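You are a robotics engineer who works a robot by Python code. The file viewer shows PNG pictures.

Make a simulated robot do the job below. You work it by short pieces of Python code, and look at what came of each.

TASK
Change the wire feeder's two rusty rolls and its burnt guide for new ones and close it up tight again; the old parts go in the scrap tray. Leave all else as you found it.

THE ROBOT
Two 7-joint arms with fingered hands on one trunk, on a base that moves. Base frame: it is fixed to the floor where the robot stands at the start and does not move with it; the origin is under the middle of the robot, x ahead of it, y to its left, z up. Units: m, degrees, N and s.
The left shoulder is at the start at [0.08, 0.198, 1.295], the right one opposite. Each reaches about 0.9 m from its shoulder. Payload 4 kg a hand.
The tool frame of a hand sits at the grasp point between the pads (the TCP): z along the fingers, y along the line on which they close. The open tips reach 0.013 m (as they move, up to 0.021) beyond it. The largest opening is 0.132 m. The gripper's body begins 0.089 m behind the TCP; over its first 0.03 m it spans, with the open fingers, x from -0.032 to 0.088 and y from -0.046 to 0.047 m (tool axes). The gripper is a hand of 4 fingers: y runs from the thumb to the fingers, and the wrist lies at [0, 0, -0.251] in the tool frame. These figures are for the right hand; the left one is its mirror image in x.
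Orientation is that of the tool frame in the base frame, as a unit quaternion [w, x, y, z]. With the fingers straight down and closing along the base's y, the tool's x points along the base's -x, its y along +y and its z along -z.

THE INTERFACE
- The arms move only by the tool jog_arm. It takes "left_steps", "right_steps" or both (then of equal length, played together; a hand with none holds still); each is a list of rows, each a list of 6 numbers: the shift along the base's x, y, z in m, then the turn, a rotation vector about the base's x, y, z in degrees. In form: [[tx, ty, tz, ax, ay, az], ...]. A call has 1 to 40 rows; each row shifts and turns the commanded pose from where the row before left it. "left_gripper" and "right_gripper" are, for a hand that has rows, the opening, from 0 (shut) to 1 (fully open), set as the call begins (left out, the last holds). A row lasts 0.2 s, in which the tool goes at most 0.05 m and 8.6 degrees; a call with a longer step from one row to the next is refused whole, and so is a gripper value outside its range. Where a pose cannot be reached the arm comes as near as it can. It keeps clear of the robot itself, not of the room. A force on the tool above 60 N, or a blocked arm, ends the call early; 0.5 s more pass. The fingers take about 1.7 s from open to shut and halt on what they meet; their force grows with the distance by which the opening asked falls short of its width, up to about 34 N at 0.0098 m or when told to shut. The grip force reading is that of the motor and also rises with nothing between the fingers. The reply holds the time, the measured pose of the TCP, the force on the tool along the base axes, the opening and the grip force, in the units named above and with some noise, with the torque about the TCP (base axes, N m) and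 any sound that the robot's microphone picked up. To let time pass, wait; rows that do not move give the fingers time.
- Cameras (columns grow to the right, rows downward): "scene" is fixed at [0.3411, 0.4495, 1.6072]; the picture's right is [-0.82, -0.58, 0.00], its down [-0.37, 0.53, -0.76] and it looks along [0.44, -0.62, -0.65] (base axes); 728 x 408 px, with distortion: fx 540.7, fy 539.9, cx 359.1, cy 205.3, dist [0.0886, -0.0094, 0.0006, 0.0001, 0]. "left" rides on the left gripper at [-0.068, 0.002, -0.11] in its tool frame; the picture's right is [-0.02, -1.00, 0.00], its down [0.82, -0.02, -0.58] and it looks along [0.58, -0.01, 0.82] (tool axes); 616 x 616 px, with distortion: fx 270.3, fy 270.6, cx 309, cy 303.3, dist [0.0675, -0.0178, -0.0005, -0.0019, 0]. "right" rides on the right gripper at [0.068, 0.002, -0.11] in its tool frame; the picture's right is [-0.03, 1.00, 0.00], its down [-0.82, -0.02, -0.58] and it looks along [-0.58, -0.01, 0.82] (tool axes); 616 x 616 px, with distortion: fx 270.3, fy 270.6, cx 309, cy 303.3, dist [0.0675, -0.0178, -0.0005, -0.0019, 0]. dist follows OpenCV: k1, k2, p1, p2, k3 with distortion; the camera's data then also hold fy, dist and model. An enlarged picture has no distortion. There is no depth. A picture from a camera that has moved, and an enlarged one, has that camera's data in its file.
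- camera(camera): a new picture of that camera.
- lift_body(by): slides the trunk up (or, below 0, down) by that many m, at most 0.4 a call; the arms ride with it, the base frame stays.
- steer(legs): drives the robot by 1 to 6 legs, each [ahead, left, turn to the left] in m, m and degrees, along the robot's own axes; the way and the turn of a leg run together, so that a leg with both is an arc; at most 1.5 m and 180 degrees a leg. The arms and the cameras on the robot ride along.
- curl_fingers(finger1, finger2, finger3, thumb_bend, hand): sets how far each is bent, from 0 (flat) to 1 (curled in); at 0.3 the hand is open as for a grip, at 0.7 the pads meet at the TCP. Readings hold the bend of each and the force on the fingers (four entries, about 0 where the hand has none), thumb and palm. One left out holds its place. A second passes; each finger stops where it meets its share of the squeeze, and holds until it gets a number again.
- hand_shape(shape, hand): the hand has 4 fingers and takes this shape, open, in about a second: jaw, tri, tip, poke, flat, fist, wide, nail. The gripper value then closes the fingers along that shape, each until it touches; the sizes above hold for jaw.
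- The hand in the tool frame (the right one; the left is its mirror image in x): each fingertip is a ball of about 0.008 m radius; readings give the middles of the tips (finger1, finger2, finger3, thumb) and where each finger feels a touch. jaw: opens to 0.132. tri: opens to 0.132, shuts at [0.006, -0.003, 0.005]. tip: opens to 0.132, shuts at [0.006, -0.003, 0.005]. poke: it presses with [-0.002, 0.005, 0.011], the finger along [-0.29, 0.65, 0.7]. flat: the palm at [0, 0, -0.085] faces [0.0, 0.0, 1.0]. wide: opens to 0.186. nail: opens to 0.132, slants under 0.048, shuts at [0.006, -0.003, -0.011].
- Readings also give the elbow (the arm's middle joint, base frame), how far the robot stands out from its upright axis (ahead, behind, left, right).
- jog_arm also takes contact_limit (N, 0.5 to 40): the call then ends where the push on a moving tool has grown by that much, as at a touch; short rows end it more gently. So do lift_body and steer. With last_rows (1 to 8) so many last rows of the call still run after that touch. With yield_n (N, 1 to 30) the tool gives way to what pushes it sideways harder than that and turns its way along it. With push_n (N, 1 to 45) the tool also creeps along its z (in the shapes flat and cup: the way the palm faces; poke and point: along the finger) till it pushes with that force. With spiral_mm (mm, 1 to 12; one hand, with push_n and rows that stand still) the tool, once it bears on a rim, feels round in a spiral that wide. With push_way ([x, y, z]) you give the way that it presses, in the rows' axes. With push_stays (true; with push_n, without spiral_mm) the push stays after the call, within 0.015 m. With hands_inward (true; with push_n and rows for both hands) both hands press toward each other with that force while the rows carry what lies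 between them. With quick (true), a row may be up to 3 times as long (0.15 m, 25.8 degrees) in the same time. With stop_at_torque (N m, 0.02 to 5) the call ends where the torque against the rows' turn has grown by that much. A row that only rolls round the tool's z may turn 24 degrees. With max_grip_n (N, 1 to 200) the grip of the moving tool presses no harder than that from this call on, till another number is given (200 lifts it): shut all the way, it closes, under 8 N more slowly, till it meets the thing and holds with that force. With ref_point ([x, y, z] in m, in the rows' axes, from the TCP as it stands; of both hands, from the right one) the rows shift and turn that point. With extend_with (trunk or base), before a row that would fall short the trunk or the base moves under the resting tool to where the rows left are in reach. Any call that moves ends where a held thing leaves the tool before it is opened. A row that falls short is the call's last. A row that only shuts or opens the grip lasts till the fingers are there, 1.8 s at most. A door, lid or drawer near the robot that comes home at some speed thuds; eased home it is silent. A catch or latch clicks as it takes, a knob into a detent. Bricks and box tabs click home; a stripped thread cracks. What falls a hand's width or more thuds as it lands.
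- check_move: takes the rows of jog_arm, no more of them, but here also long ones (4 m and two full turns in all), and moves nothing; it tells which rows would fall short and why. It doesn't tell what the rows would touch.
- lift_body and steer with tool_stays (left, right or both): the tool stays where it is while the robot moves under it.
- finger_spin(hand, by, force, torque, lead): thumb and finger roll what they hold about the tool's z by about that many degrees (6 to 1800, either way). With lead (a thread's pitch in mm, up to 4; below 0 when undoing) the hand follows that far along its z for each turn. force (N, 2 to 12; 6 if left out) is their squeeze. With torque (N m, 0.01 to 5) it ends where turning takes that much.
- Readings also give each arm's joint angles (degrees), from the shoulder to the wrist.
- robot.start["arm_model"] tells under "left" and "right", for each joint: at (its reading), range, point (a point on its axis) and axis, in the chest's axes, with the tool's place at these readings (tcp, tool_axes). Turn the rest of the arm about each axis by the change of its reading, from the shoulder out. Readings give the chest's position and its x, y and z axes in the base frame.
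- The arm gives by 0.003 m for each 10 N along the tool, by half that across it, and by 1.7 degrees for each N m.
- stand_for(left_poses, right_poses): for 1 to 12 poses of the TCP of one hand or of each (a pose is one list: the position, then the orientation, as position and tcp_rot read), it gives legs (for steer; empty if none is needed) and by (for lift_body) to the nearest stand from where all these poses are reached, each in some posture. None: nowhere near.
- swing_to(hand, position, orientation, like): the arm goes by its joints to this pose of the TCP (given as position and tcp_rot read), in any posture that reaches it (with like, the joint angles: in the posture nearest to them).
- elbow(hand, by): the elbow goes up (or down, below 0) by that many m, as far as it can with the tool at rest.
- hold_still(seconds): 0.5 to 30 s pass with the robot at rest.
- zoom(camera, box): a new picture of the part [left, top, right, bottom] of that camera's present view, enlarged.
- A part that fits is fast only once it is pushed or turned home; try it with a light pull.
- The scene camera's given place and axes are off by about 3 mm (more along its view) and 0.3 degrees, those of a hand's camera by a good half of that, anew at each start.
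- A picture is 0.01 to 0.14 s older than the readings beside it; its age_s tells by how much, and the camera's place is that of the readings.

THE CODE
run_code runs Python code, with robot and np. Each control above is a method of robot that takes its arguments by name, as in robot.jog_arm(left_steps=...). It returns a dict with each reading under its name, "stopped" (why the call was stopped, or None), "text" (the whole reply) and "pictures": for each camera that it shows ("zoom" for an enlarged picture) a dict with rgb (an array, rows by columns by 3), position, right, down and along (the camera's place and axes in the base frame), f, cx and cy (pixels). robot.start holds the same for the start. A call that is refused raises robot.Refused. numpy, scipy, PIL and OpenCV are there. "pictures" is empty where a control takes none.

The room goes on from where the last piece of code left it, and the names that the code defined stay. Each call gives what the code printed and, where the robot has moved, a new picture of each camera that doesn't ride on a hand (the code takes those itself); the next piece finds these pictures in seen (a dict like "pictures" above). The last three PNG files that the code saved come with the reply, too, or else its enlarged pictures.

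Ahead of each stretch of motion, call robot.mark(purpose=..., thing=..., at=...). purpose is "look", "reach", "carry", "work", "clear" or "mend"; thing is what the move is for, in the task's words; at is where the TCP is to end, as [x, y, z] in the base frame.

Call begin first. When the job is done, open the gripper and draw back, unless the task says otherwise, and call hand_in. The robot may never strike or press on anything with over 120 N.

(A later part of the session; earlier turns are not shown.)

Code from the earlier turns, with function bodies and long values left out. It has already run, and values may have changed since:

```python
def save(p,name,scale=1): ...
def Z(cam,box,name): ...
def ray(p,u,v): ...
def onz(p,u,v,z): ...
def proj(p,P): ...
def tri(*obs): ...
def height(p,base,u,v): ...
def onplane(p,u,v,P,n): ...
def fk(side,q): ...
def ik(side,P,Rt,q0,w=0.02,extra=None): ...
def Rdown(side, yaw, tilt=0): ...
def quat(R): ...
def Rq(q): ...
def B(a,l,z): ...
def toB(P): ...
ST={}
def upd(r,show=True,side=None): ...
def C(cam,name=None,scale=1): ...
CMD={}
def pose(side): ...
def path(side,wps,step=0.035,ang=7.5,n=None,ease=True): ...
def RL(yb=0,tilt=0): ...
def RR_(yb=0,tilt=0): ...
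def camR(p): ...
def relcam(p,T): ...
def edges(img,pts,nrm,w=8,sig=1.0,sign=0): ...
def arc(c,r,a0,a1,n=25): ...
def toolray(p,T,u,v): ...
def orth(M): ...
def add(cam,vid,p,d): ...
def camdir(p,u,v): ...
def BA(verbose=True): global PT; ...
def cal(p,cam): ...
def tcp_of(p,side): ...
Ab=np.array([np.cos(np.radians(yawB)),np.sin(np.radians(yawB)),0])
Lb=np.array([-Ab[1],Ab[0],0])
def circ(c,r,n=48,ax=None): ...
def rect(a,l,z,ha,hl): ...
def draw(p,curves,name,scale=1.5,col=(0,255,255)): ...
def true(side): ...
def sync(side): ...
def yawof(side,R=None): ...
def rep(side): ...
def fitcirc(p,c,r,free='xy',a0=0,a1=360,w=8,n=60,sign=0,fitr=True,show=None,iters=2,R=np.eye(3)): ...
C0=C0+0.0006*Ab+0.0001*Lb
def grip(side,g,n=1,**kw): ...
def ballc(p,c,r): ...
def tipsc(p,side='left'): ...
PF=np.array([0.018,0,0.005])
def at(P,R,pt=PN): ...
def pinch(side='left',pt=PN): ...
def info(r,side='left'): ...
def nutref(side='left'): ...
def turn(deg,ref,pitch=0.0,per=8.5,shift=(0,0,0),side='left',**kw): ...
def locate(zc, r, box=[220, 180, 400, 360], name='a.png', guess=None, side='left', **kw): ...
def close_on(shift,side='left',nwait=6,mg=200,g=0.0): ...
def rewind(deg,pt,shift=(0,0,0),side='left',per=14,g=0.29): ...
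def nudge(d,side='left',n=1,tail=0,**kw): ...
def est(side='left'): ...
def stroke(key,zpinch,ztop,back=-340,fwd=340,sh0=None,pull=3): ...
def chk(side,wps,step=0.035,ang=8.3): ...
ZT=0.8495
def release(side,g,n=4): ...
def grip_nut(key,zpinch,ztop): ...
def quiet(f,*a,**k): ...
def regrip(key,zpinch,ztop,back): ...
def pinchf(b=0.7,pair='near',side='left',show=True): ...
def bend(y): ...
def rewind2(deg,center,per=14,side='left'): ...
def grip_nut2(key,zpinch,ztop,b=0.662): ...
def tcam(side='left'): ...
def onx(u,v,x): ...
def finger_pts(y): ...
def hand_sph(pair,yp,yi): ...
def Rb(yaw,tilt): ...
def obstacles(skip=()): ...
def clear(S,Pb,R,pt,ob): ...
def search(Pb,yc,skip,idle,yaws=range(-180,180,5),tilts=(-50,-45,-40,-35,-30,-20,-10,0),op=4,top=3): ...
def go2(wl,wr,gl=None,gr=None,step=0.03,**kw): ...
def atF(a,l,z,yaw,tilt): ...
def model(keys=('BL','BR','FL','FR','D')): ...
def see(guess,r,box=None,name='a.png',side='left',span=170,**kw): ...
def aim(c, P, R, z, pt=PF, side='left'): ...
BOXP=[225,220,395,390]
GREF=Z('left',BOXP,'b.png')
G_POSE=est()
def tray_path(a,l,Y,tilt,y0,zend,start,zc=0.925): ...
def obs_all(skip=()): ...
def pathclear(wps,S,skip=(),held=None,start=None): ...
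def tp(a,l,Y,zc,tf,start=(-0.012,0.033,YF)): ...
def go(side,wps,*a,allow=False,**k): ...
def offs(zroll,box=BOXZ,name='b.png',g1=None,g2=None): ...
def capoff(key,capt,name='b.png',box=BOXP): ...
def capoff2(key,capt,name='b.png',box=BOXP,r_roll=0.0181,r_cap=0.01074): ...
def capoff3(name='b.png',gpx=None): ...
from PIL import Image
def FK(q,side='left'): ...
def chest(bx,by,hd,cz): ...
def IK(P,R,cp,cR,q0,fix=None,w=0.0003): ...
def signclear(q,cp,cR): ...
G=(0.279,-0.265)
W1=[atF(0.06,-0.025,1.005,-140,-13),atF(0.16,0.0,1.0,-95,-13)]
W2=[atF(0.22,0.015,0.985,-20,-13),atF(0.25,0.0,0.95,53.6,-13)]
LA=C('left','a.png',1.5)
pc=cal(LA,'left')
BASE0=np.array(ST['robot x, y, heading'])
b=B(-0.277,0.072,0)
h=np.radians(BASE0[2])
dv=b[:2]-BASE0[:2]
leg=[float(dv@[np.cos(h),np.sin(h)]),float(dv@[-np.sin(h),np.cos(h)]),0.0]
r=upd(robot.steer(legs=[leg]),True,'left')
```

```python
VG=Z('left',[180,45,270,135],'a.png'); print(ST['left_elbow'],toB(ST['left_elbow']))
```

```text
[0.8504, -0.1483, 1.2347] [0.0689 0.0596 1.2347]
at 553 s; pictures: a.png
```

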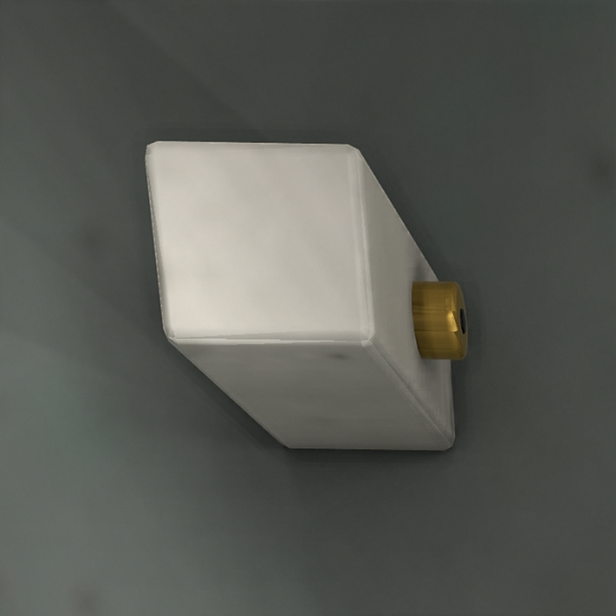

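```python
Vc=cal(VG,'left')
top=[(144,141),(359,145),(376,342),(164,339)]
for zt in [0.884,0.8855]:
    T=np.array([toB(onz(Vc,u,v,zt)) for u,v in top]); e1=(T[1]-T[0]+T[2]-T[3])/2; e2=(T[3]-T[0]+T[2]-T[1])/2
    print(zt,T.mean(0),np.linalg.norm(e1),np.linalg.norm(e2),np.degrees(np.arctan2(e1[1],e1[0])),np.degrees(np.arctan2(e2[1],e2[0])),T[2],T[3])
print([toB(onz(Vc,u,v,ZT)) for u,v in [(456,451),(285,448)]])
Gn=T.mean(0)
cp=np.array(ST['chest position']); cR=np.array(ST['chest axes']).T
SG=[B(0.039,-0.217,ZT),B(0.185,-0.226,1.114),B(0.162,-0.638,1.114),B(0.016,-0.642,ZT)]
SGP=np.array([SG[0]+(SG[1]-SG[0])*u+(SG[3]-SG[0])*v for u in np.linspace(0,1,31) for v in np.linspace(0,1,42)])
q=np.array(ST['left_joint angles'])
for (a,l,z) in [(0.29,-0.22,0.92),(Gn[0],Gn[1],0.90),(Gn[0],Gn[1],0.881)]:
    P,R=atF(a,l,z,53.6,-13); q,e=IK(P,R,cp,cR,q); d,pw=signclear(q,cp,cR)
    m=robot.start['arm_model']['left']
    ax6=(pw[6]-pw[5])
    print(e,np.round(q),{k:round(v,3) for k,v in d.items()},toB(pw[4]),toB(pw[5]))
print(chk('left',[atF(Gn[0],Gn[1],0.90,53.6,-13),atF(Gn[0],Gn[1],0.881,53.6,-13)],0.02))
```

```text
0.884 [ 0.2832 -0.2677  0.884 ] 0.01768541435506784 0.013402638739289499 144.26338131324917 54.64896713737963 [ 0.2799 -0.2571  0.884 ] [ 0.2944 -0.2675  0.884 ]
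0.8855 [ 0.2832 -0.2671  0.8855] 0.01754817963474308 0.013298637366063223 144.26338131324897 54.648967137379636 [ 0.2798 -0.2566  0.8855] [ 0.2942 -0.2669  0.8855]
[array([ 0.2802, -0.257 ,  0.8495]), array([ 0.2942, -0.2671,  0.8495])]
5.218041011432555e-07 [   3.   18.   56.   11.   45. -102.   35.] {'fore': np.float64(0.131), 'hand': np.float64(0.122), 'cam': np.float64(0.094), 'elb': np.float64(0.192)} [ 0.1576 -0.0521  1.1907] [ 0.3138 -0.1877  1.1738]
6.675561550367053e-07 [ -1.  31.  39.  10.  41. -94.  35.] {'fore': np.float64(0.097), 'hand': np.float64(0.116), 'cam': np.float64(0.1), 'elb': np.float64(0.157)} [ 0.1626 -0.0898  1.1881] [ 0.307  -0.2348  1.1538]
2.0315344739352034e-07 [ -1.  34.  34.  10.  40. -91.  33.] {'fore': np.float64(0.09), 'hand': np.float64(0.119), 'cam': np.float64(0.109), 'elb': np.float64(0.151)} [ 0.1638 -0.0911  1.1785] [ 0.307  -0.2348  1.1348]
every row is in reach
at 553 s; pictures: scene
```

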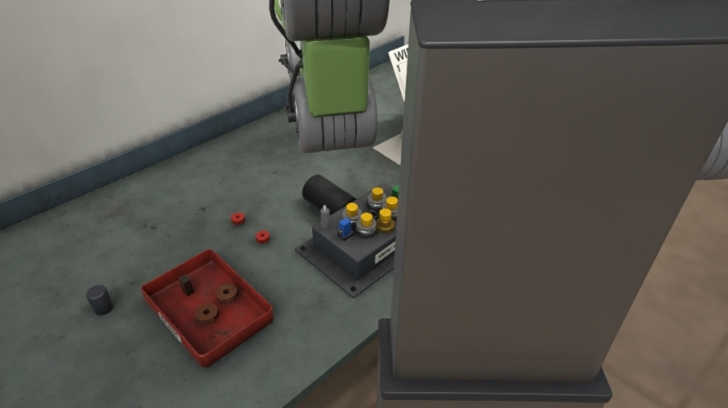

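```python
Gn=np.array([0.2833,-0.2673]); YG=54.3
r=go('left',[atF(0.29,-0.235,0.915,YG,-13),atF(Gn[0],Gn[1],0.899,YG,-13)],grip=0.22,step=0.018)
VG=Z('left',BOXP,'a.png'); P,R=tcp_of(VG,'left'); print(toB(P+R@PF),yawof('left',R))
C('left','b.png',1.3)
```

```text
t 555.0 stopped: None base [0.5098, -0.0687, -54.6] chest z 1.3921
  left pos [ 0.9899 -0.5201  0.911 ] B [ 0.2745 -0.2801  0.911 ] zax [-0.1675 -0.153  -0.9739] F [0.4, 0.5, 0.2] T [0.01, 0.0, -0.01] w 0.0292 gf 0.0 q [-1.3, 29.2, 42.6, 11.8, 43.1, -98.2, 37.9]
  >> ["left joints allow a turn about the tool's z of: [220.0, -130.0]", 'stops so far: 2, the hardest at 65 N']
[ 0.2818 -0.2682  0.9006] 54.58456079463373
at 555 s; pictures: scene, a.png, b.png
```

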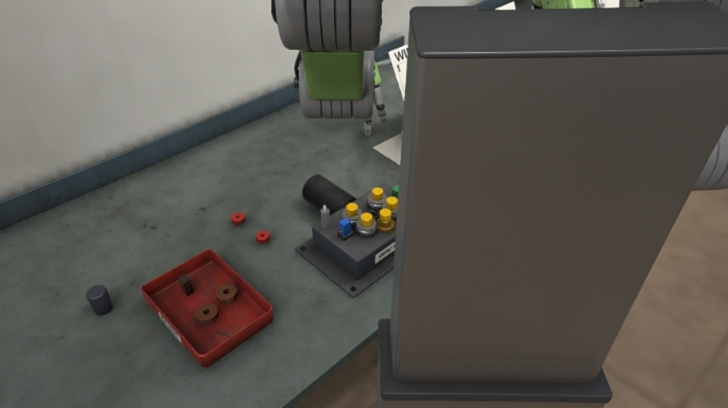

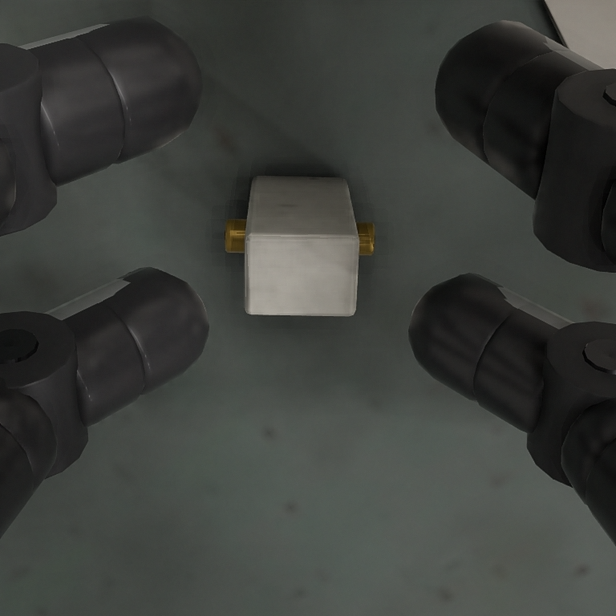

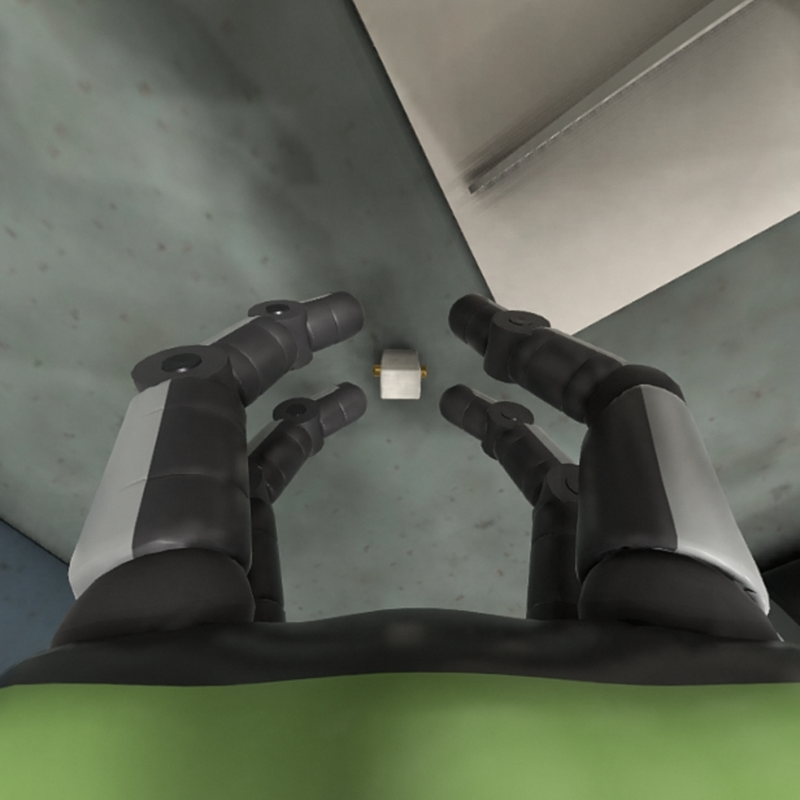

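```python
def gtop(V,top,zt):
    Vc=cal(V,'left'); P,R=tcp_of(V,'left')
    T=np.array([onz(Vc,u,v,zt) for u,v in top]); TB_=np.array([toB(t) for t in T]); e1=(TB_[1]-TB_[0]+TB_[2]-TB_[3])/2; e2=(TB_[3]-TB_[0]+TB_[2]-TB_[1])/2
    c=T.mean(0); print(zt,'centre',toB(c),'size %.4f %.4f'%(np.linalg.norm(e1),np.linalg.norm(e2)),'ang %.1f %.1f'%(np.degrees(np.arctan2(e1[1],e1[0])),np.degrees(np.arctan2(e2[1],e2[0]))),'minus pinch',toB(c)-toB(P+R@PF),'corners',TB_[0][:2],TB_[1][:2])
    return c,P,R
for zt in [0.8835,0.885]: c,P,R=gtop(VG,[(245.5,234),(359.5,236),(356.5,316),(244.5,314.5)],zt)
Vc=cal(VG,'left'); print([toB(onz(Vc,u,v,ZT)) for u,v in [(253,176),(346.5,178)]])
```

```text
0.8835 centre [ 0.2816 -0.27    0.8835] size 0.0176 0.0134 ang 144.7 54.6 minus pinch [-0.0001 -0.0018 -0.0171] corners [ 0.2849 -0.2805] [ 0.2706 -0.2704]
0.885 centre [ 0.2813 -0.2705  0.885 ] size 0.0175 0.0132 ang 144.7 54.6 minus pinch [-0.0004 -0.0022 -0.0156] corners [ 0.2846 -0.2809] [ 0.2704 -0.2708]
[array([ 0.2849, -0.2807,  0.8495]), array([ 0.2707, -0.2706,  0.8495])]
at 555 s; pictures: none, as the robot has not moved
```

```python
c,P,R=gtop(VG,[(245.5,234),(359.5,236),(356.5,316),(244.5,314.5)],0.884)
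CMD['left']=est()
d=aim(c,P,R,0.8802); d[:2]*=0.75
r=nudge(d,n=3,tail=1)
VG=Z('left',BOXP,'a.png'); P,R=tcp_of(VG,'left'); print(toB(P+R@PF),toB(est()[0]+est()[1]@PF))
```

```text
0.884 centre [ 0.2815 -0.2701  0.884 ] size 0.0176 0.0133 ang 144.7 54.6 minus pinch [-0.0002 -0.0019 -0.0166] corners [ 0.2848 -0.2806] [ 0.2706 -0.2705]
t 556.0 stopped: None base [0.5098, -0.0687, -54.6] chest z 1.3873
  left pos [ 0.9872 -0.5203  0.8888] B [ 0.2719 -0.2808  0.8888] zax [-0.1669 -0.1548 -0.9737] F [-0.1, 0.4, 0.3] T [0.0, -0.01, 0.01] w 0.0292 gf 0.0 q [-1.5, 30.9, 37.6, 12.9, 41.9, -95.3, 36.2]
  >> ["left joints allow a turn about the tool's z of: [210.0, -140.0]", 'stops so far: 2, the hardest at 65 N']
[ 0.2813 -0.2681  0.8788] [ 0.2814 -0.2678  0.8793]
at 556 s; pictures: scene, a.png
```

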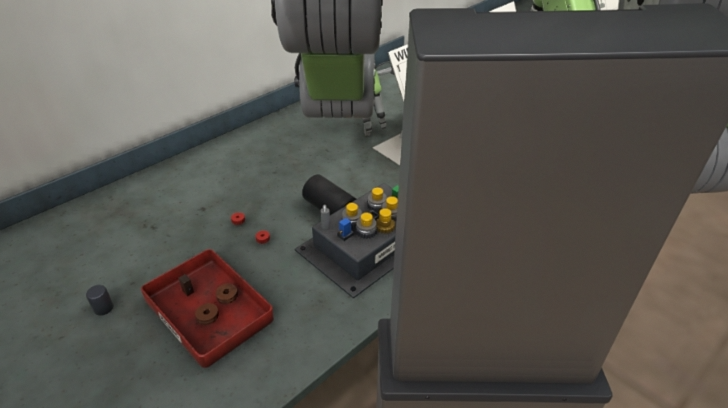

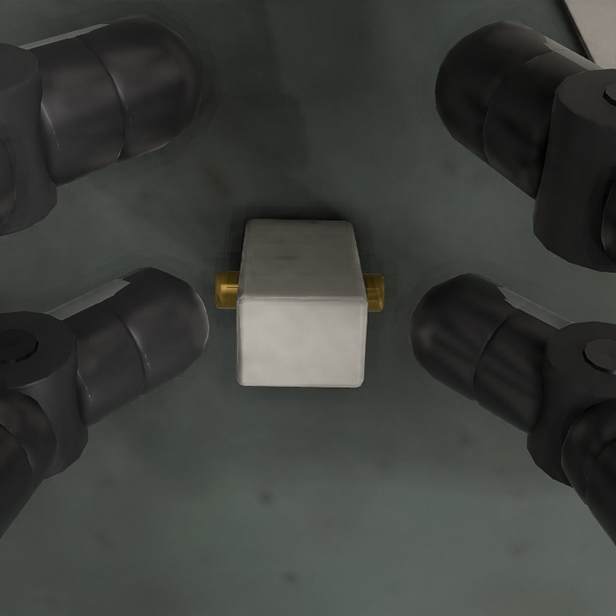

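```python
c,P,R=gtop(VG,[(237,295),(367.5,297),(364.5,388),(236.5,386)],0.884)
d=(c-(P+R@PF)); print(R.T@d)
d=d*0.75; d[2]=0.0005
r=close_on(d,nwait=8,mg=22)
VG=Z('left',BOXP,'a.png'); P,R=tcp_of(VG,'left'); print(toB(P+R@PF),toB(est()[0]+est()[1]@PF))
```

```text
0.884 centre [ 0.2821 -0.2689  0.884 ] size 0.0175 0.0135 ang 144.6 54.8 minus pinch [ 0.0008 -0.0008  0.0052] corners [ 0.2853 -0.2794] [ 0.2711 -0.2694]
[-0.0014  0.0011 -0.005 ]
t 559.4 stopped: None base [0.5098, -0.0686, -54.6] chest z 1.3873
  left pos [ 0.9882 -0.5216  0.8892] B [ 0.2731 -0.2819  0.8892] zax [-0.1669 -0.1548 -0.9737] F [-0.1, -0.2, -0.8] T [-0.02, 0.02, 0.01] w 0.0055 gf 21.2 q [-1.5, 31.6, 36.9, 12.8, 41.8, -95.1, 36.1]
  w 0.0055 gf 21.2 ff [0.1, 19.0, 19.0, 0.0, 0.0, 0.0] bend [0.72, 0.67, 0.67, 0.71] meanF [0.06, -0.13, -0.23] F [-0.1, -0.2, -0.8] T [-0.02, 0.02, 0.01]
  tips [[-0.0175, 0.004, 0.0044], [0.0175, 0.0144, 0.0036], [0.018, -0.0131, 0.0045], [-0.0179, -0.0051, 0.0042]] touch [None, [0.018, 0.0093, 0.0049], [0.0175, -0.0091, 0.0043], None]
[ 0.2823 -0.2691  0.8789] [ 0.2825 -0.2688  0.8796]
at 559 s; pictures: scene, a.png
```

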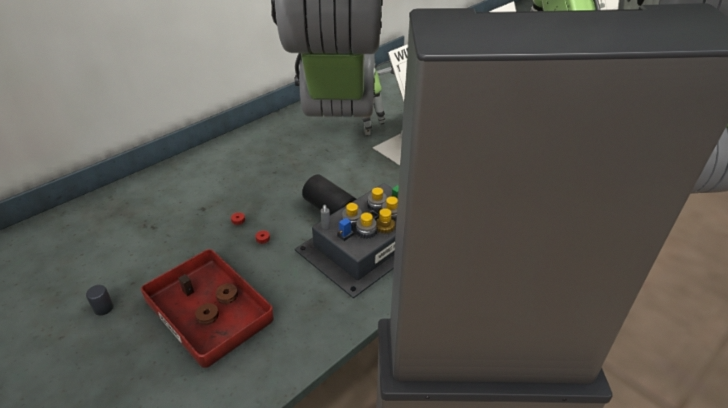

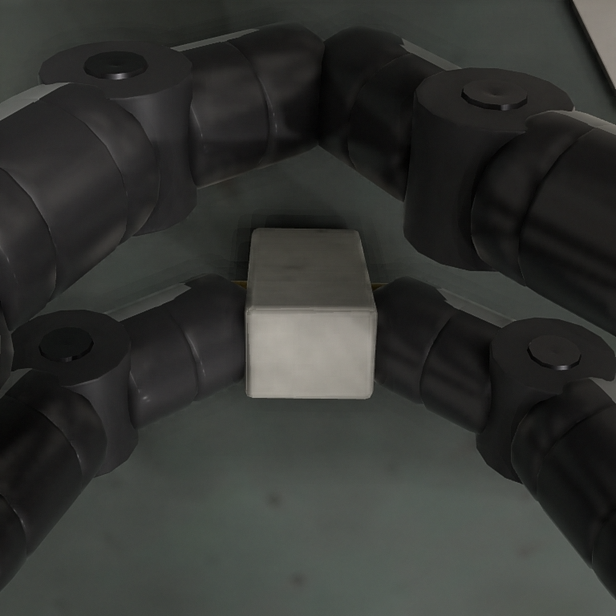

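```python
c,P,R=gtop(VG,[(246,306),(376.5,308),(373.5,399),(245.5,397)],0.884)
GT=R.T@(c-P); G_R0=R.copy(); GUP=R.T@np.array([0,0,1.]); GHELD=VG
Vc=cal(VG,'left'); print([toB(onz(Vc,u,v,ZT)) for u,v in [(252,228),(359.5,230)]], GT, yawof('left',R))
robot.mark(purpose='carry',thing='new guide to the socket between the rolls',at=list(map(float,atF(0,0,0.94,-180,-13)[0])))
CMD['left']=est()
r=go('left',[atF(0.2825,-0.2688,0.90,YG,-13),atF(0.295,-0.225,0.93,YG,-13),atF(0.29,-0.15,0.965,YG-10,-13)],step=0.022)
print(ST.get('left_touch'))
now=np.array(ST['robot x, y, heading']); h=np.radians(now[2]); dv=BASE0[:2]-now[:2]
leg=[float(dv@[np.cos(h),np.sin(h)]),float(dv@[-np.sin(h),np.cos(h)]),0.0]; print(leg)
r=upd(robot.steer(legs=[leg]),True,'left'); print(r['stopped'],r['robot x, y, heading'],toB([*r['robot x, y, heading'][:2],0]))
CMD['left']=est(); CMD['right']=est('right')
print(toB(CMD['left'][0]),toB(CMD['right'][0]),ST['right_ft_force'])
V=Z('left',BOXP,'a.png')
```

```text
0.884 centre [ 0.283  -0.2678  0.884 ] size 0.0176 0.0137 ang 144.7 55.1 minus pinch [0.0007 0.0013 0.0051] corners [ 0.2863 -0.2785] [ 0.272  -0.2684]
[array([ 0.2868, -0.2786,  0.8495]), array([ 0.2722, -0.2683,  0.8495])] [ 0.0183 -0.0002 -0.0003] 54.49605821523916
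t 561.7 stopped: None base [0.5098, -0.0686, -54.6] chest z 1.3863
  left pos [ 1.0157 -0.4025  0.9726] B [ 0.2782 -0.1598  0.9726] zax [-0.1874 -0.129  -0.9738] F [0.0, 0.0, -0.4] T [-0.04, 0.0, 0.02] w 0.0055 gf 21.6 q [9.1, 3.0, 72.6, 22.3, 56.6, -124.4, 34.2]
  >> ["left joints allow a turn about the tool's z of: [230.0, -140.0]", 'stops so far: 2, the hardest at 65 N']
[None, [0.018, 0.0089, 0.0039], [0.018, -0.0093, 0.0036], None]
[-0.13421974494020772, 0.06765929402665674, 0.0]
t 563.7 stopped: None base [0.484, 0.0785, -54.3] chest z 1.3875
  left pos [ 0.9924 -0.2521  0.972 ] B [ 0.2276 -0.0162  0.972 ] zax [-0.1874 -0.129  -0.9738] F [0.5, -0.9, 0.5] T [0.06, -0.01, -0.04] w 0.0055 gf 22.2 q [9.1, 3.3, 72.4, 22.1, 56.5, -124.4, 34.2]
None [0.484, 0.0785, -54.3] [-0.333  0.215  0.   ]
[ 0.2274 -0.0178  0.9717] [-0.1251 -0.2216  1.0621] [0.4, 0.5, -1.7]
at 564 s; pictures: scene, a.png
```

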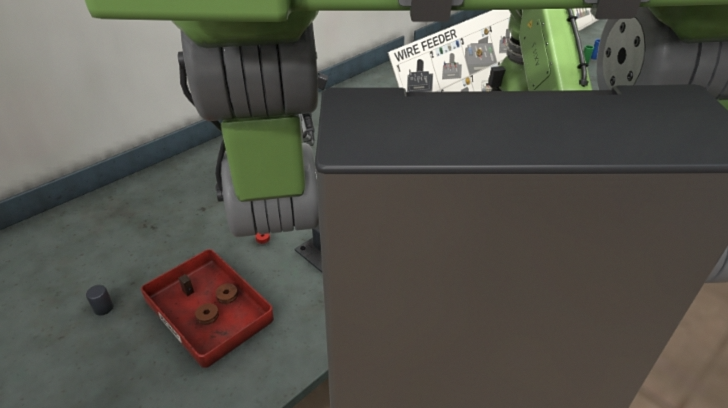

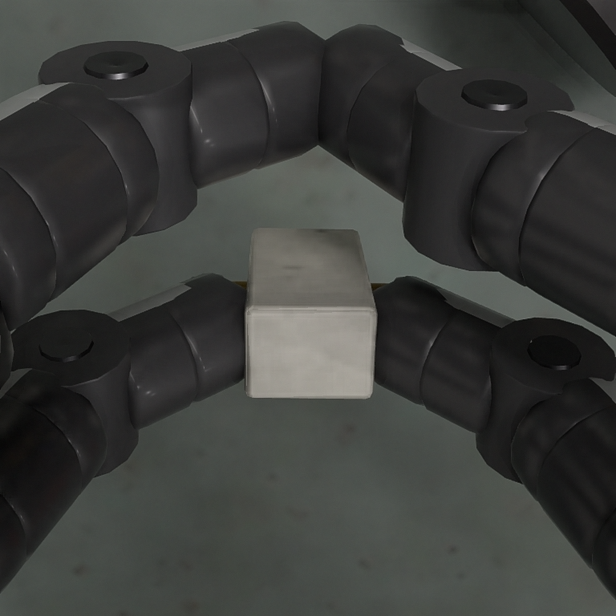

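```python
W=[atF(0.2,0.0,0.985,-40,-13),atF(0.11,0.0,0.995,-120,-13),atF(0.0,0.0,0.985,-180,-13)]
heldg=np.array([[*(GT-GUP*h),0.011] for h in (0.008,0.018,0.026)])
print(pathclear(W,hand_sph('far',14,5),held=heldg))
r=go('left',W,step=0.03)
VH=Z('left',[185,170,435,420],'a.png'); P,R=tcp_of(VH,'left'); print(toB(P+R@PF),yawof('left',R))
VR=Z('right',[255,345,355,445],'c.png')
Image.fromarray(GREF['rgb']).save('b.png'); print(GREF['f'],toB(G_POSE[0]+G_POSE[1]@PF))
```

```text
[(52.4, 'motor'), (44.8, 'motor'), (17.3, 'capD')]
t 570.1 stopped: None base [0.484, 0.0783, -54.3] chest z 1.403
  left pos [ 0.7892 -0.1982  0.9945] B [ 0.0179 -0.0007  0.9945] zax [ 0.2223 -0.0362 -0.9743] F [0.2, 0.6, 0.1] T [-0.01, 0.02, -0.01] w 0.0055 gf 21.9 q [-28.6, -34.7, 67.0, 82.9, 43.7, -144.1, -145.6]
  >> ["left joints allow a turn about the tool's z of: [40.0, -320.0]", 'stops so far: 2, the hardest at 65 N']
[ 0.0009 -0.0007  0.985 ] 180.34631542841475
985.6 [-0.0011 -0.0009  0.94  ]
at 570 s; pictures: scene, a.png, c.png, b.png
```

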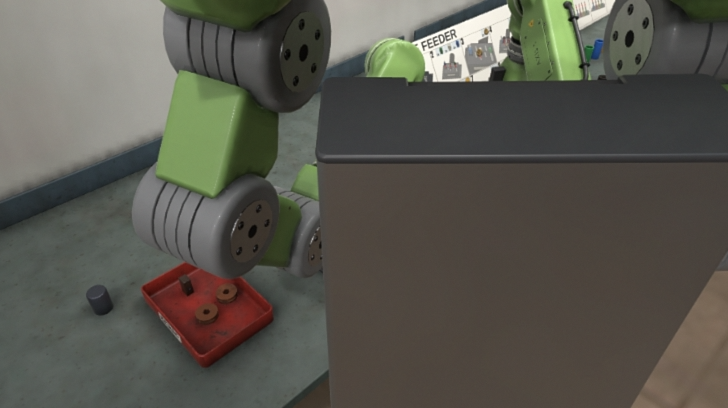

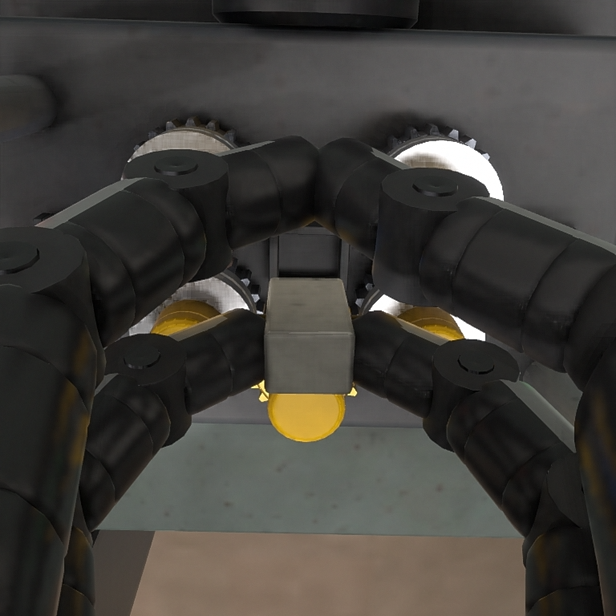

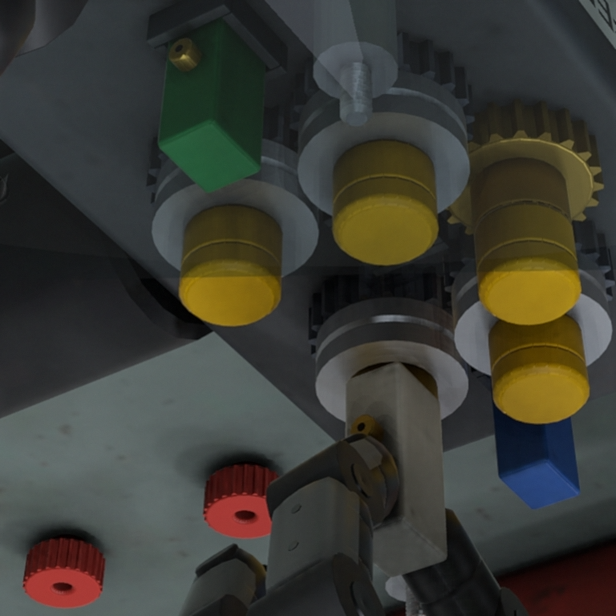

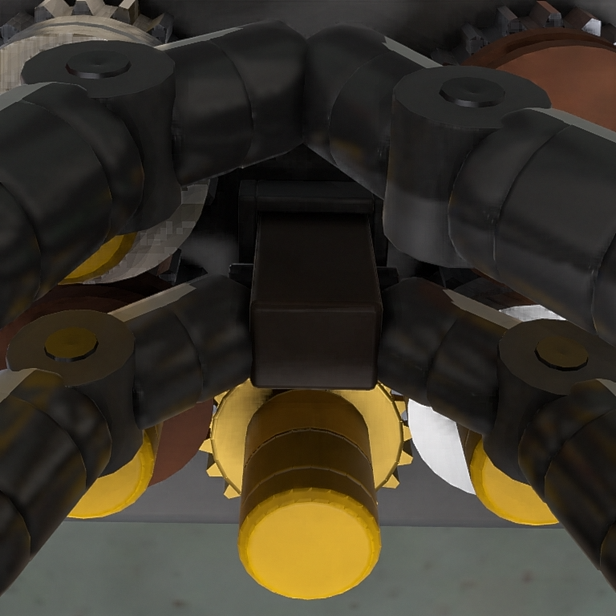

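```python
import cv2
def bright(V,name,gam=0.55,sc=1.5):
    im=(255*(V['rgb']/255.)**gam).astype(np.uint8); Image.fromarray(im).resize((int(616*sc),int(616*sc)),Image.BICUBIC).save(name)
VS=Z('left',[275,245,345,315],'a.png'); bright(VS,'a.png')
Vc=cal(VH,'left'); o=np.array(Vc['position'])
c3,r3,e3,_=fitcirc(Vc,onz(Vc,306,404,0.9465),0.0107,w=8,iters=3); print('cap D',toB(c3),r3)
Vg=cal(GREF,'left'); c4,r4,e4,_=fitcirc(Vg,onz(Vg,310,545,0.9465),0.0107,w=8,iters=3); print('cap D in GREF',toB(c4),r4)
T=np.array([toB(onz(Vg,u,v,0.9442)) for u,v in [(251,305),(381,307),(377,389),(251,387)]]); print(T,T.mean(0))
print([toB(onz(Vg,u,v,0.9145)) for u,v in [(240,181),(385,184),(256,211),(369,213)]])
bright(GREF,'b.png')
```

```text
cap D [-0.0348 -0.0015  0.9465] 0.0108342640478576
cap D in GREF [-0.0335 -0.0019  0.9465] 0.010716346794199564
[[ 0.0055  0.0071  0.9442]
 [ 0.0057 -0.0104  0.9442]
 [-0.0073 -0.0106  0.9442]
 [-0.0074  0.007   0.9442]] [-0.0009 -0.0017  0.9442]
[array([0.0122, 0.0101, 0.9145]), array([ 0.0123, -0.0128,  0.9145]), array([0.0072, 0.0075, 0.9145]), array([ 0.0073, -0.0106,  0.9145])]
at 570 s; pictures: a.png, b.png
```

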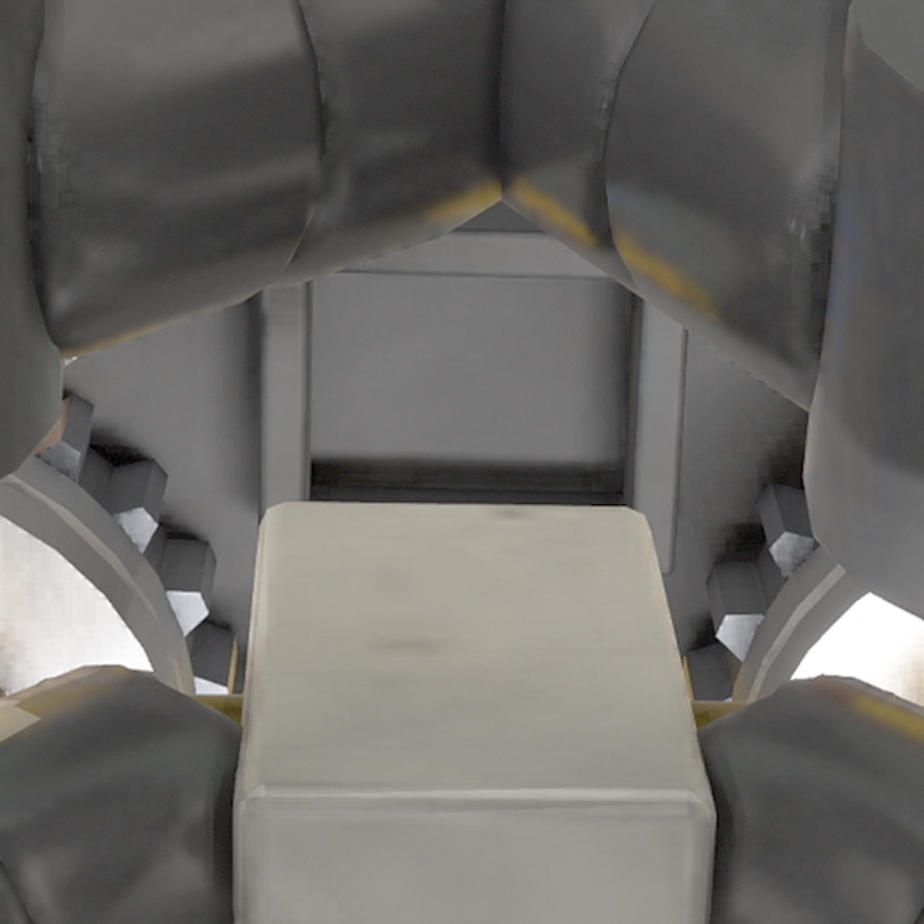

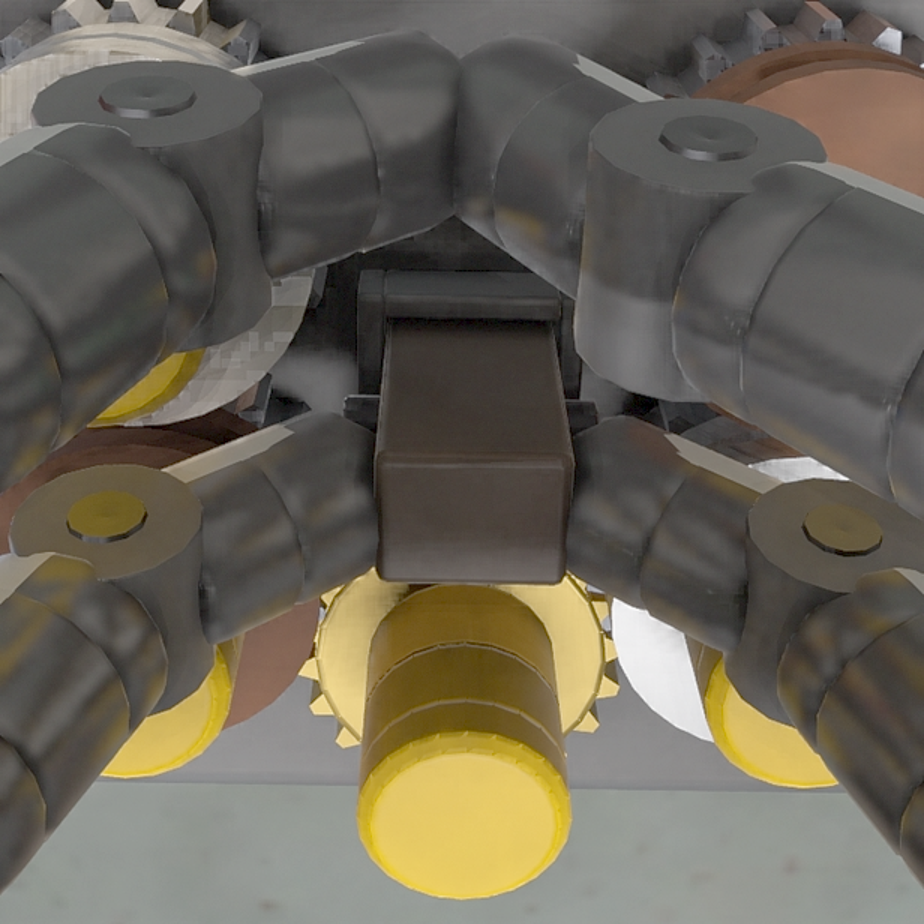

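```python
def sock(V,sc,gb,sh=1.5):
    Vc=cal(V,'left'); P,R=tcp_of(V,'left')
    S=np.array([toB(onz(Vc,u/sh,v/sh,0.9145)) for u,v in sc])
    zb=(P+R@(GT-GUP*0.0347))[2]
    Gb=np.array([toB(onz(Vc,u/sh,v/sh,zb)) for u,v in gb])
    print('socket far corners',S[:2,:2],'w %.4f'%np.linalg.norm(S[0]-S[1]),'ang %.1f'%np.degrees(np.arctan2(S[0,0]-S[1,0],S[0,1]-S[1,1])))
    print('guide far corners',Gb[:,:2],'zb %.4f'%zb,'w %.4f'%np.linalg.norm(Gb[0]-Gb[1]),'ang %.1f'%np.degrees(np.arctan2(Gb[0,0]-Gb[1,0],Gb[0,1]-Gb[1,1])))
    if len(S)>2: print('near',S[2:,:2])
    d=S[:2].mean(0)-Gb.mean(0); print('far-edge mid diff',d,' guide axis',toB(C0+R@GUP)-toB(C0),'pinch',toB(P+R@PF))
    return d
d=sock(VS,[(311,272),(641,279),(306,500),(630,505)],[(262,502),(646,507)])
```

```text
socket far corners [[ 0.0061  0.0078]
 [ 0.0063 -0.0108]] w 0.0186 ang -0.6
guide far corners [[ 0.0058  0.0087]
 [ 0.0061 -0.0089]] zb 0.9553 w 0.0176 ang -1.0
near [[-0.0074  0.0078]
 [-0.0071 -0.0109]]
far-edge mid diff [ 0.0003 -0.0014 -0.0408]  guide axis [ 0.0039 -0.0077  1.    ] pinch [ 0.0009 -0.0007  0.985 ]
at 570 s; pictures: none, as the robot has not moved
```

```python
CMD['left']=est()
r=nudge(-0.0003*Ab-0.0012*Lb+np.array([0,0,-0.034]),n=5,tail=1)
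VS=Z('left',[275,245,345,315],'a.png'); bright(VS,'a.png'); P,R=tcp_of(VS,'left'); print(toB(P+R@PF))
Z('right',[275,345,355,425],'c.png')
```

```text
t 571.5 stopped: None base [0.484, 0.0783, -54.3] chest z 1.3993
  left pos [ 0.7879 -0.1987  0.9604] B [ 0.0168 -0.0014  0.9604] zax [ 0.2243 -0.0339 -0.9739] F [0.4, 0.0, -0.1] T [0.01, 0.02, -0.01] w 0.0055 gf 22.2 q [-28.7, -31.9, 59.6, 84.6, 39.8, -138.6, -148.8]
  >> ["left joints allow a turn about the tool's z of: [40.0, -330.0]", 'stops so far: 2, the hardest at 65 N']
[ 0.0013 -0.002   0.9522]
at 572 s; pictures: scene, a.png, c.png
```

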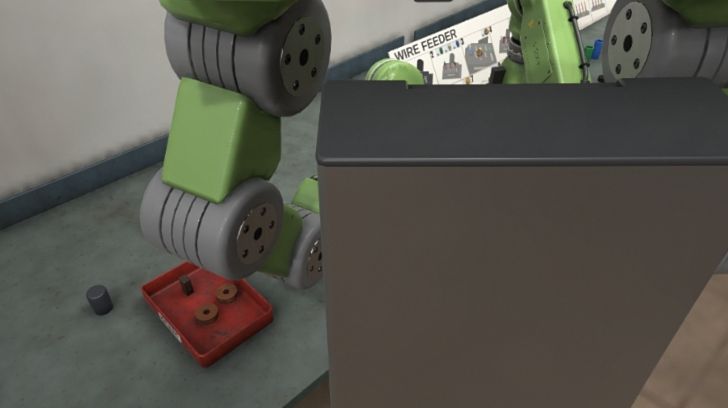

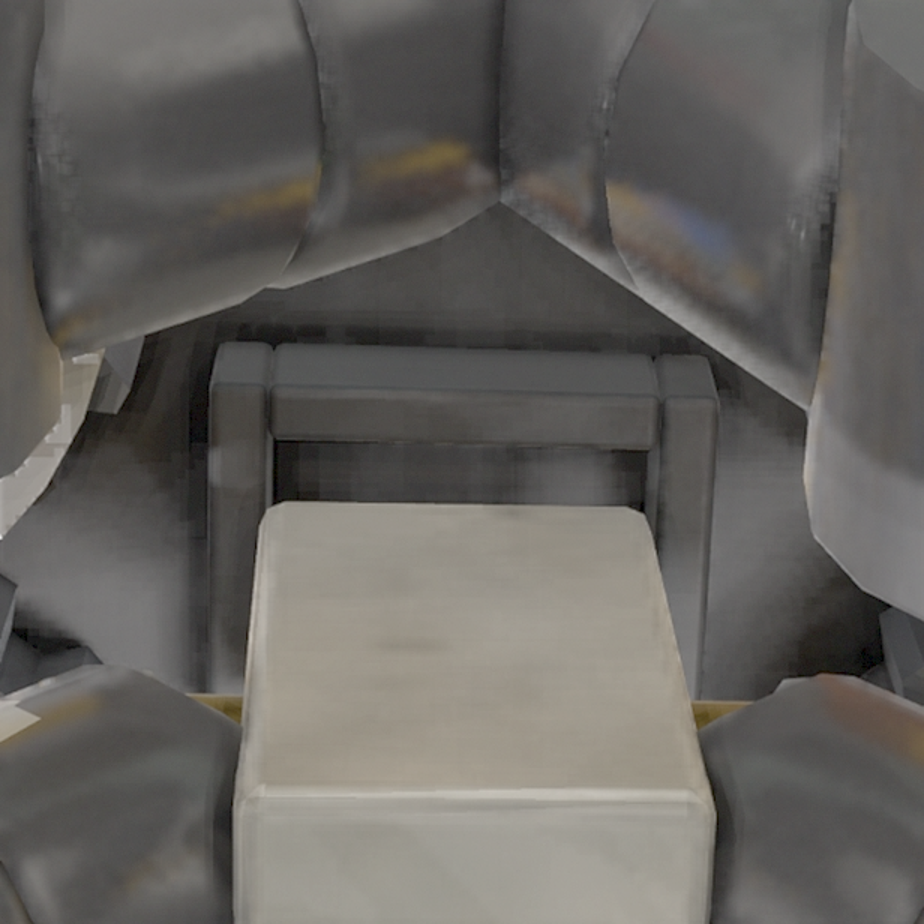

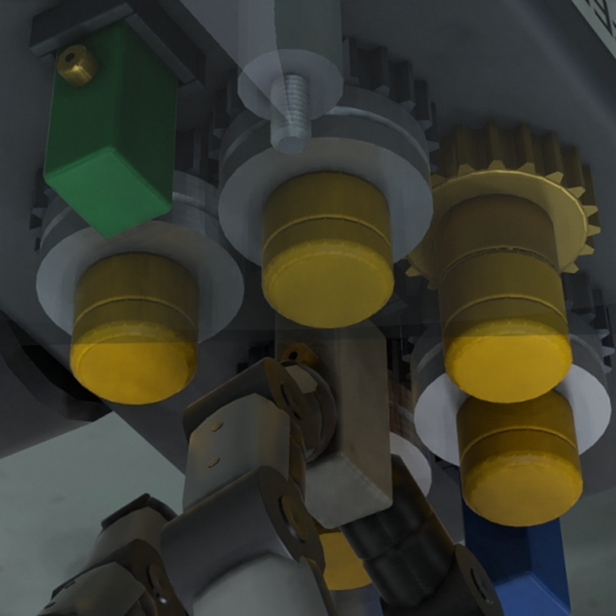

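```python
d=sock(VS,[(270,440),(655,450)],[(262,502),(646,507)])
Vc=cal(VS,'left'); print([toB(onz(Vc,u/1.5,v/1.5,0.9145)) for u,v in [(208,385),(720,398)]])
```

```text
socket far corners [[ 0.0067  0.0074]
 [ 0.0068 -0.0111]] w 0.0185 ang -0.3
guide far corners [[ 0.0062  0.0074]
 [ 0.0066 -0.0103]] zb 0.9226 w 0.0176 ang -1.1
far-edge mid diff [ 0.0004 -0.0004 -0.0081]  guide axis [ 0.0019 -0.0077  1.    ] pinch [ 0.0013 -0.002   0.9522]
[array([0.0094, 0.0104, 0.9145]), array([ 0.0095, -0.0141,  0.9145])]
at 572 s; pictures: none, as the robot has not moved
```

```python
z0=toB(est()[0])[2]
r=nudge(-0.0004*Lb+np.array([0,0,-0.015]),n=10,contact_limit=3)
print('went',z0-toB(est()[0])[2],r.get('heard'),r.get('left_touch'))
VS=Z('left',[275,245,345,315],'a.png'); bright(VS,'a.png'); P,R=tcp_of(VS,'left'); print(toB(P+R@PF))
V=Z('left',BOXP,'b.png')
```

```text
t 574.3 stopped: stopped in row 10 (left hand): the force on the tool changed by as much as was asked; the commanded pose now lies on the row's line, as far along as the tool got base [0.4841, 0.0783, -54.3] chest z 1.3992
  left pos [ 0.7877 -0.1982  0.949 ] B [ 0.0165 -0.001   0.949 ] zax [ 0.2224 -0.0337 -0.9744] F [0.7, 0.5, 0.4] T [0.02, 0.0, 0.02] w 0.0055 gf 22.4 q [-28.7, -31.2, 57.1, 84.7, 37.8, -135.5, -150.7]
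  >> ["left joints allow a turn about the tool's z of: [20.0, -330.0]", 'stops so far: 2, the hardest at 65 N', "stopped in row 10 (left hand): the force on the tool changed by as much as was asked; the commanded pose now lies on the row's line, as far along as the tool got"]
went 0.012677337154525792 None [None, [0.0179, 0.0086, 0.0038], [0.0176, -0.0091, 0.0036], None]
[ 0.0023 -0.0001  0.9383]
at 574 s; pictures: scene, a.png, b.png
```

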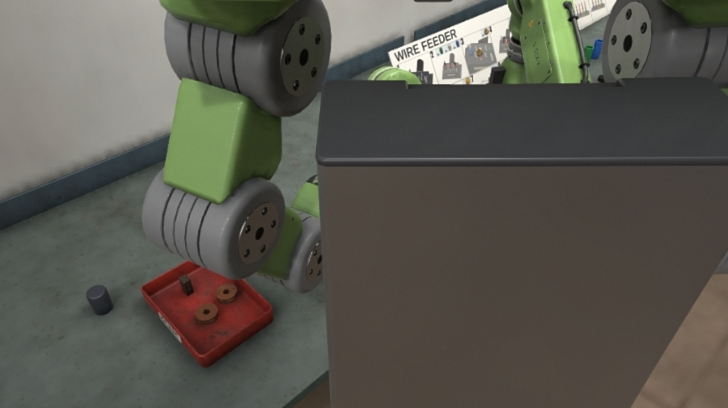

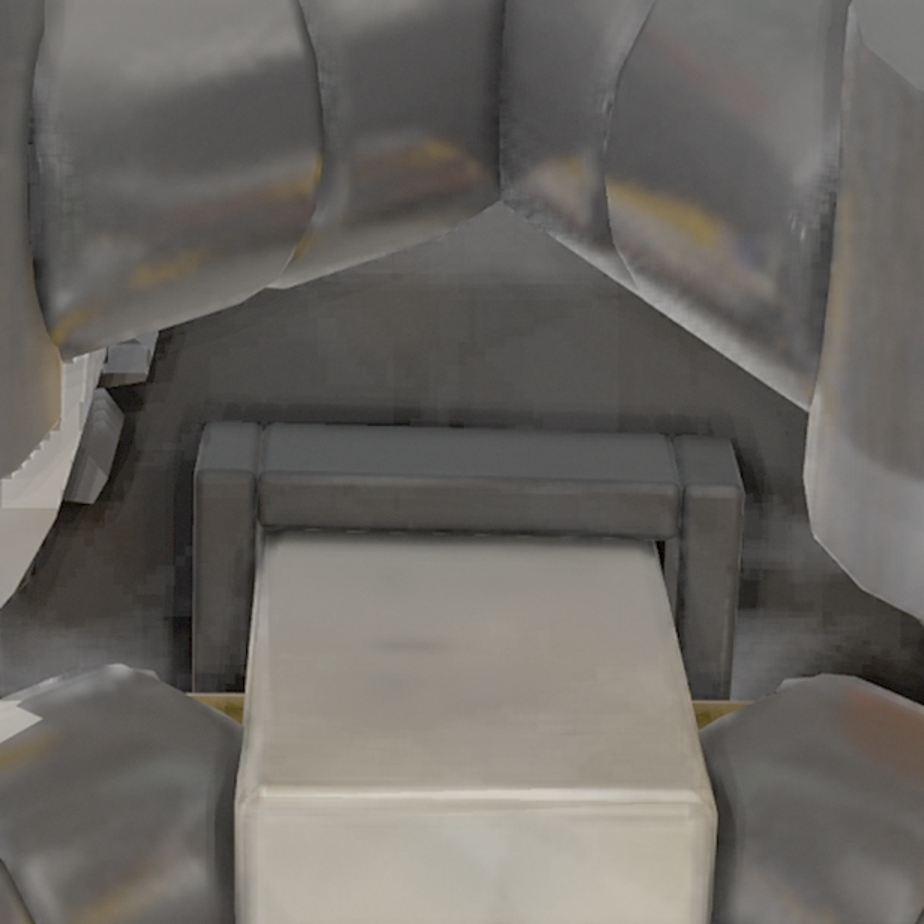

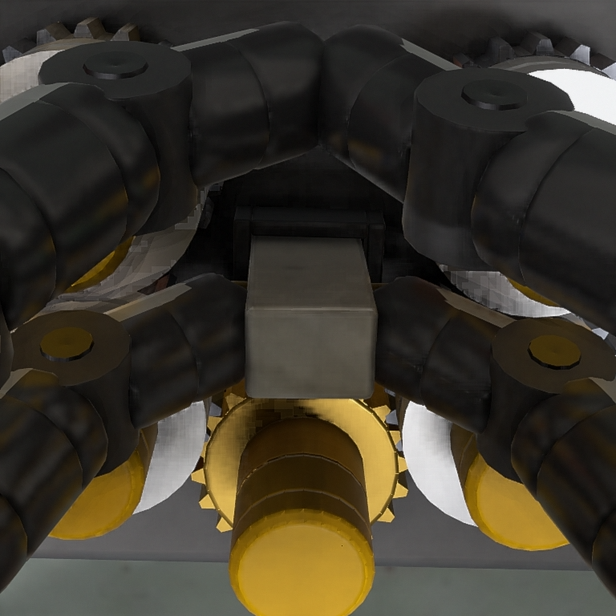

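```python
robot.mark(purpose='work',thing='push the new guide home in its socket',at=list(map(float,CMD['left'][0]-[0,0,0.001])))
r=nudge([0,0,-0.005],n=4,tail=1,contact_limit=12)
print('heard',r.get('heard'),r.get('left_touch'),r['left_ft_force'],toB(est()[0]+est()[1]@PF))
VS=Z('left',[275,245,345,315],'a.png'); bright(VS,'a.png')
```

```text
t 575.4 stopped: None base [0.4841, 0.0783, -54.3] chest z 1.3994
  left pos [ 0.789  -0.1977  0.947 ] B [ 0.0177 -0.0003  0.947 ] zax [ 0.2165 -0.0336 -0.9757] F [3.9, -1.3, 10.8] T [0.21, 0.2, -0.07] w 0.0055 gf 21.9 q [-28.5, -31.0, 56.8, 84.5, 37.7, -135.2, -151.0]
  >> ["left joints allow a turn about the tool's z of: [20.0, -330.0]", 'stops so far: 2, the hardest at 65 N']
heard None [None, [0.0181, 0.0086, 0.0041], [0.0177, -0.0097, 0.004], None] [3.9, -1.3, 10.8] [ 0.0013 -0.0011  0.9372]
at 575 s; pictures: scene, a.png
```

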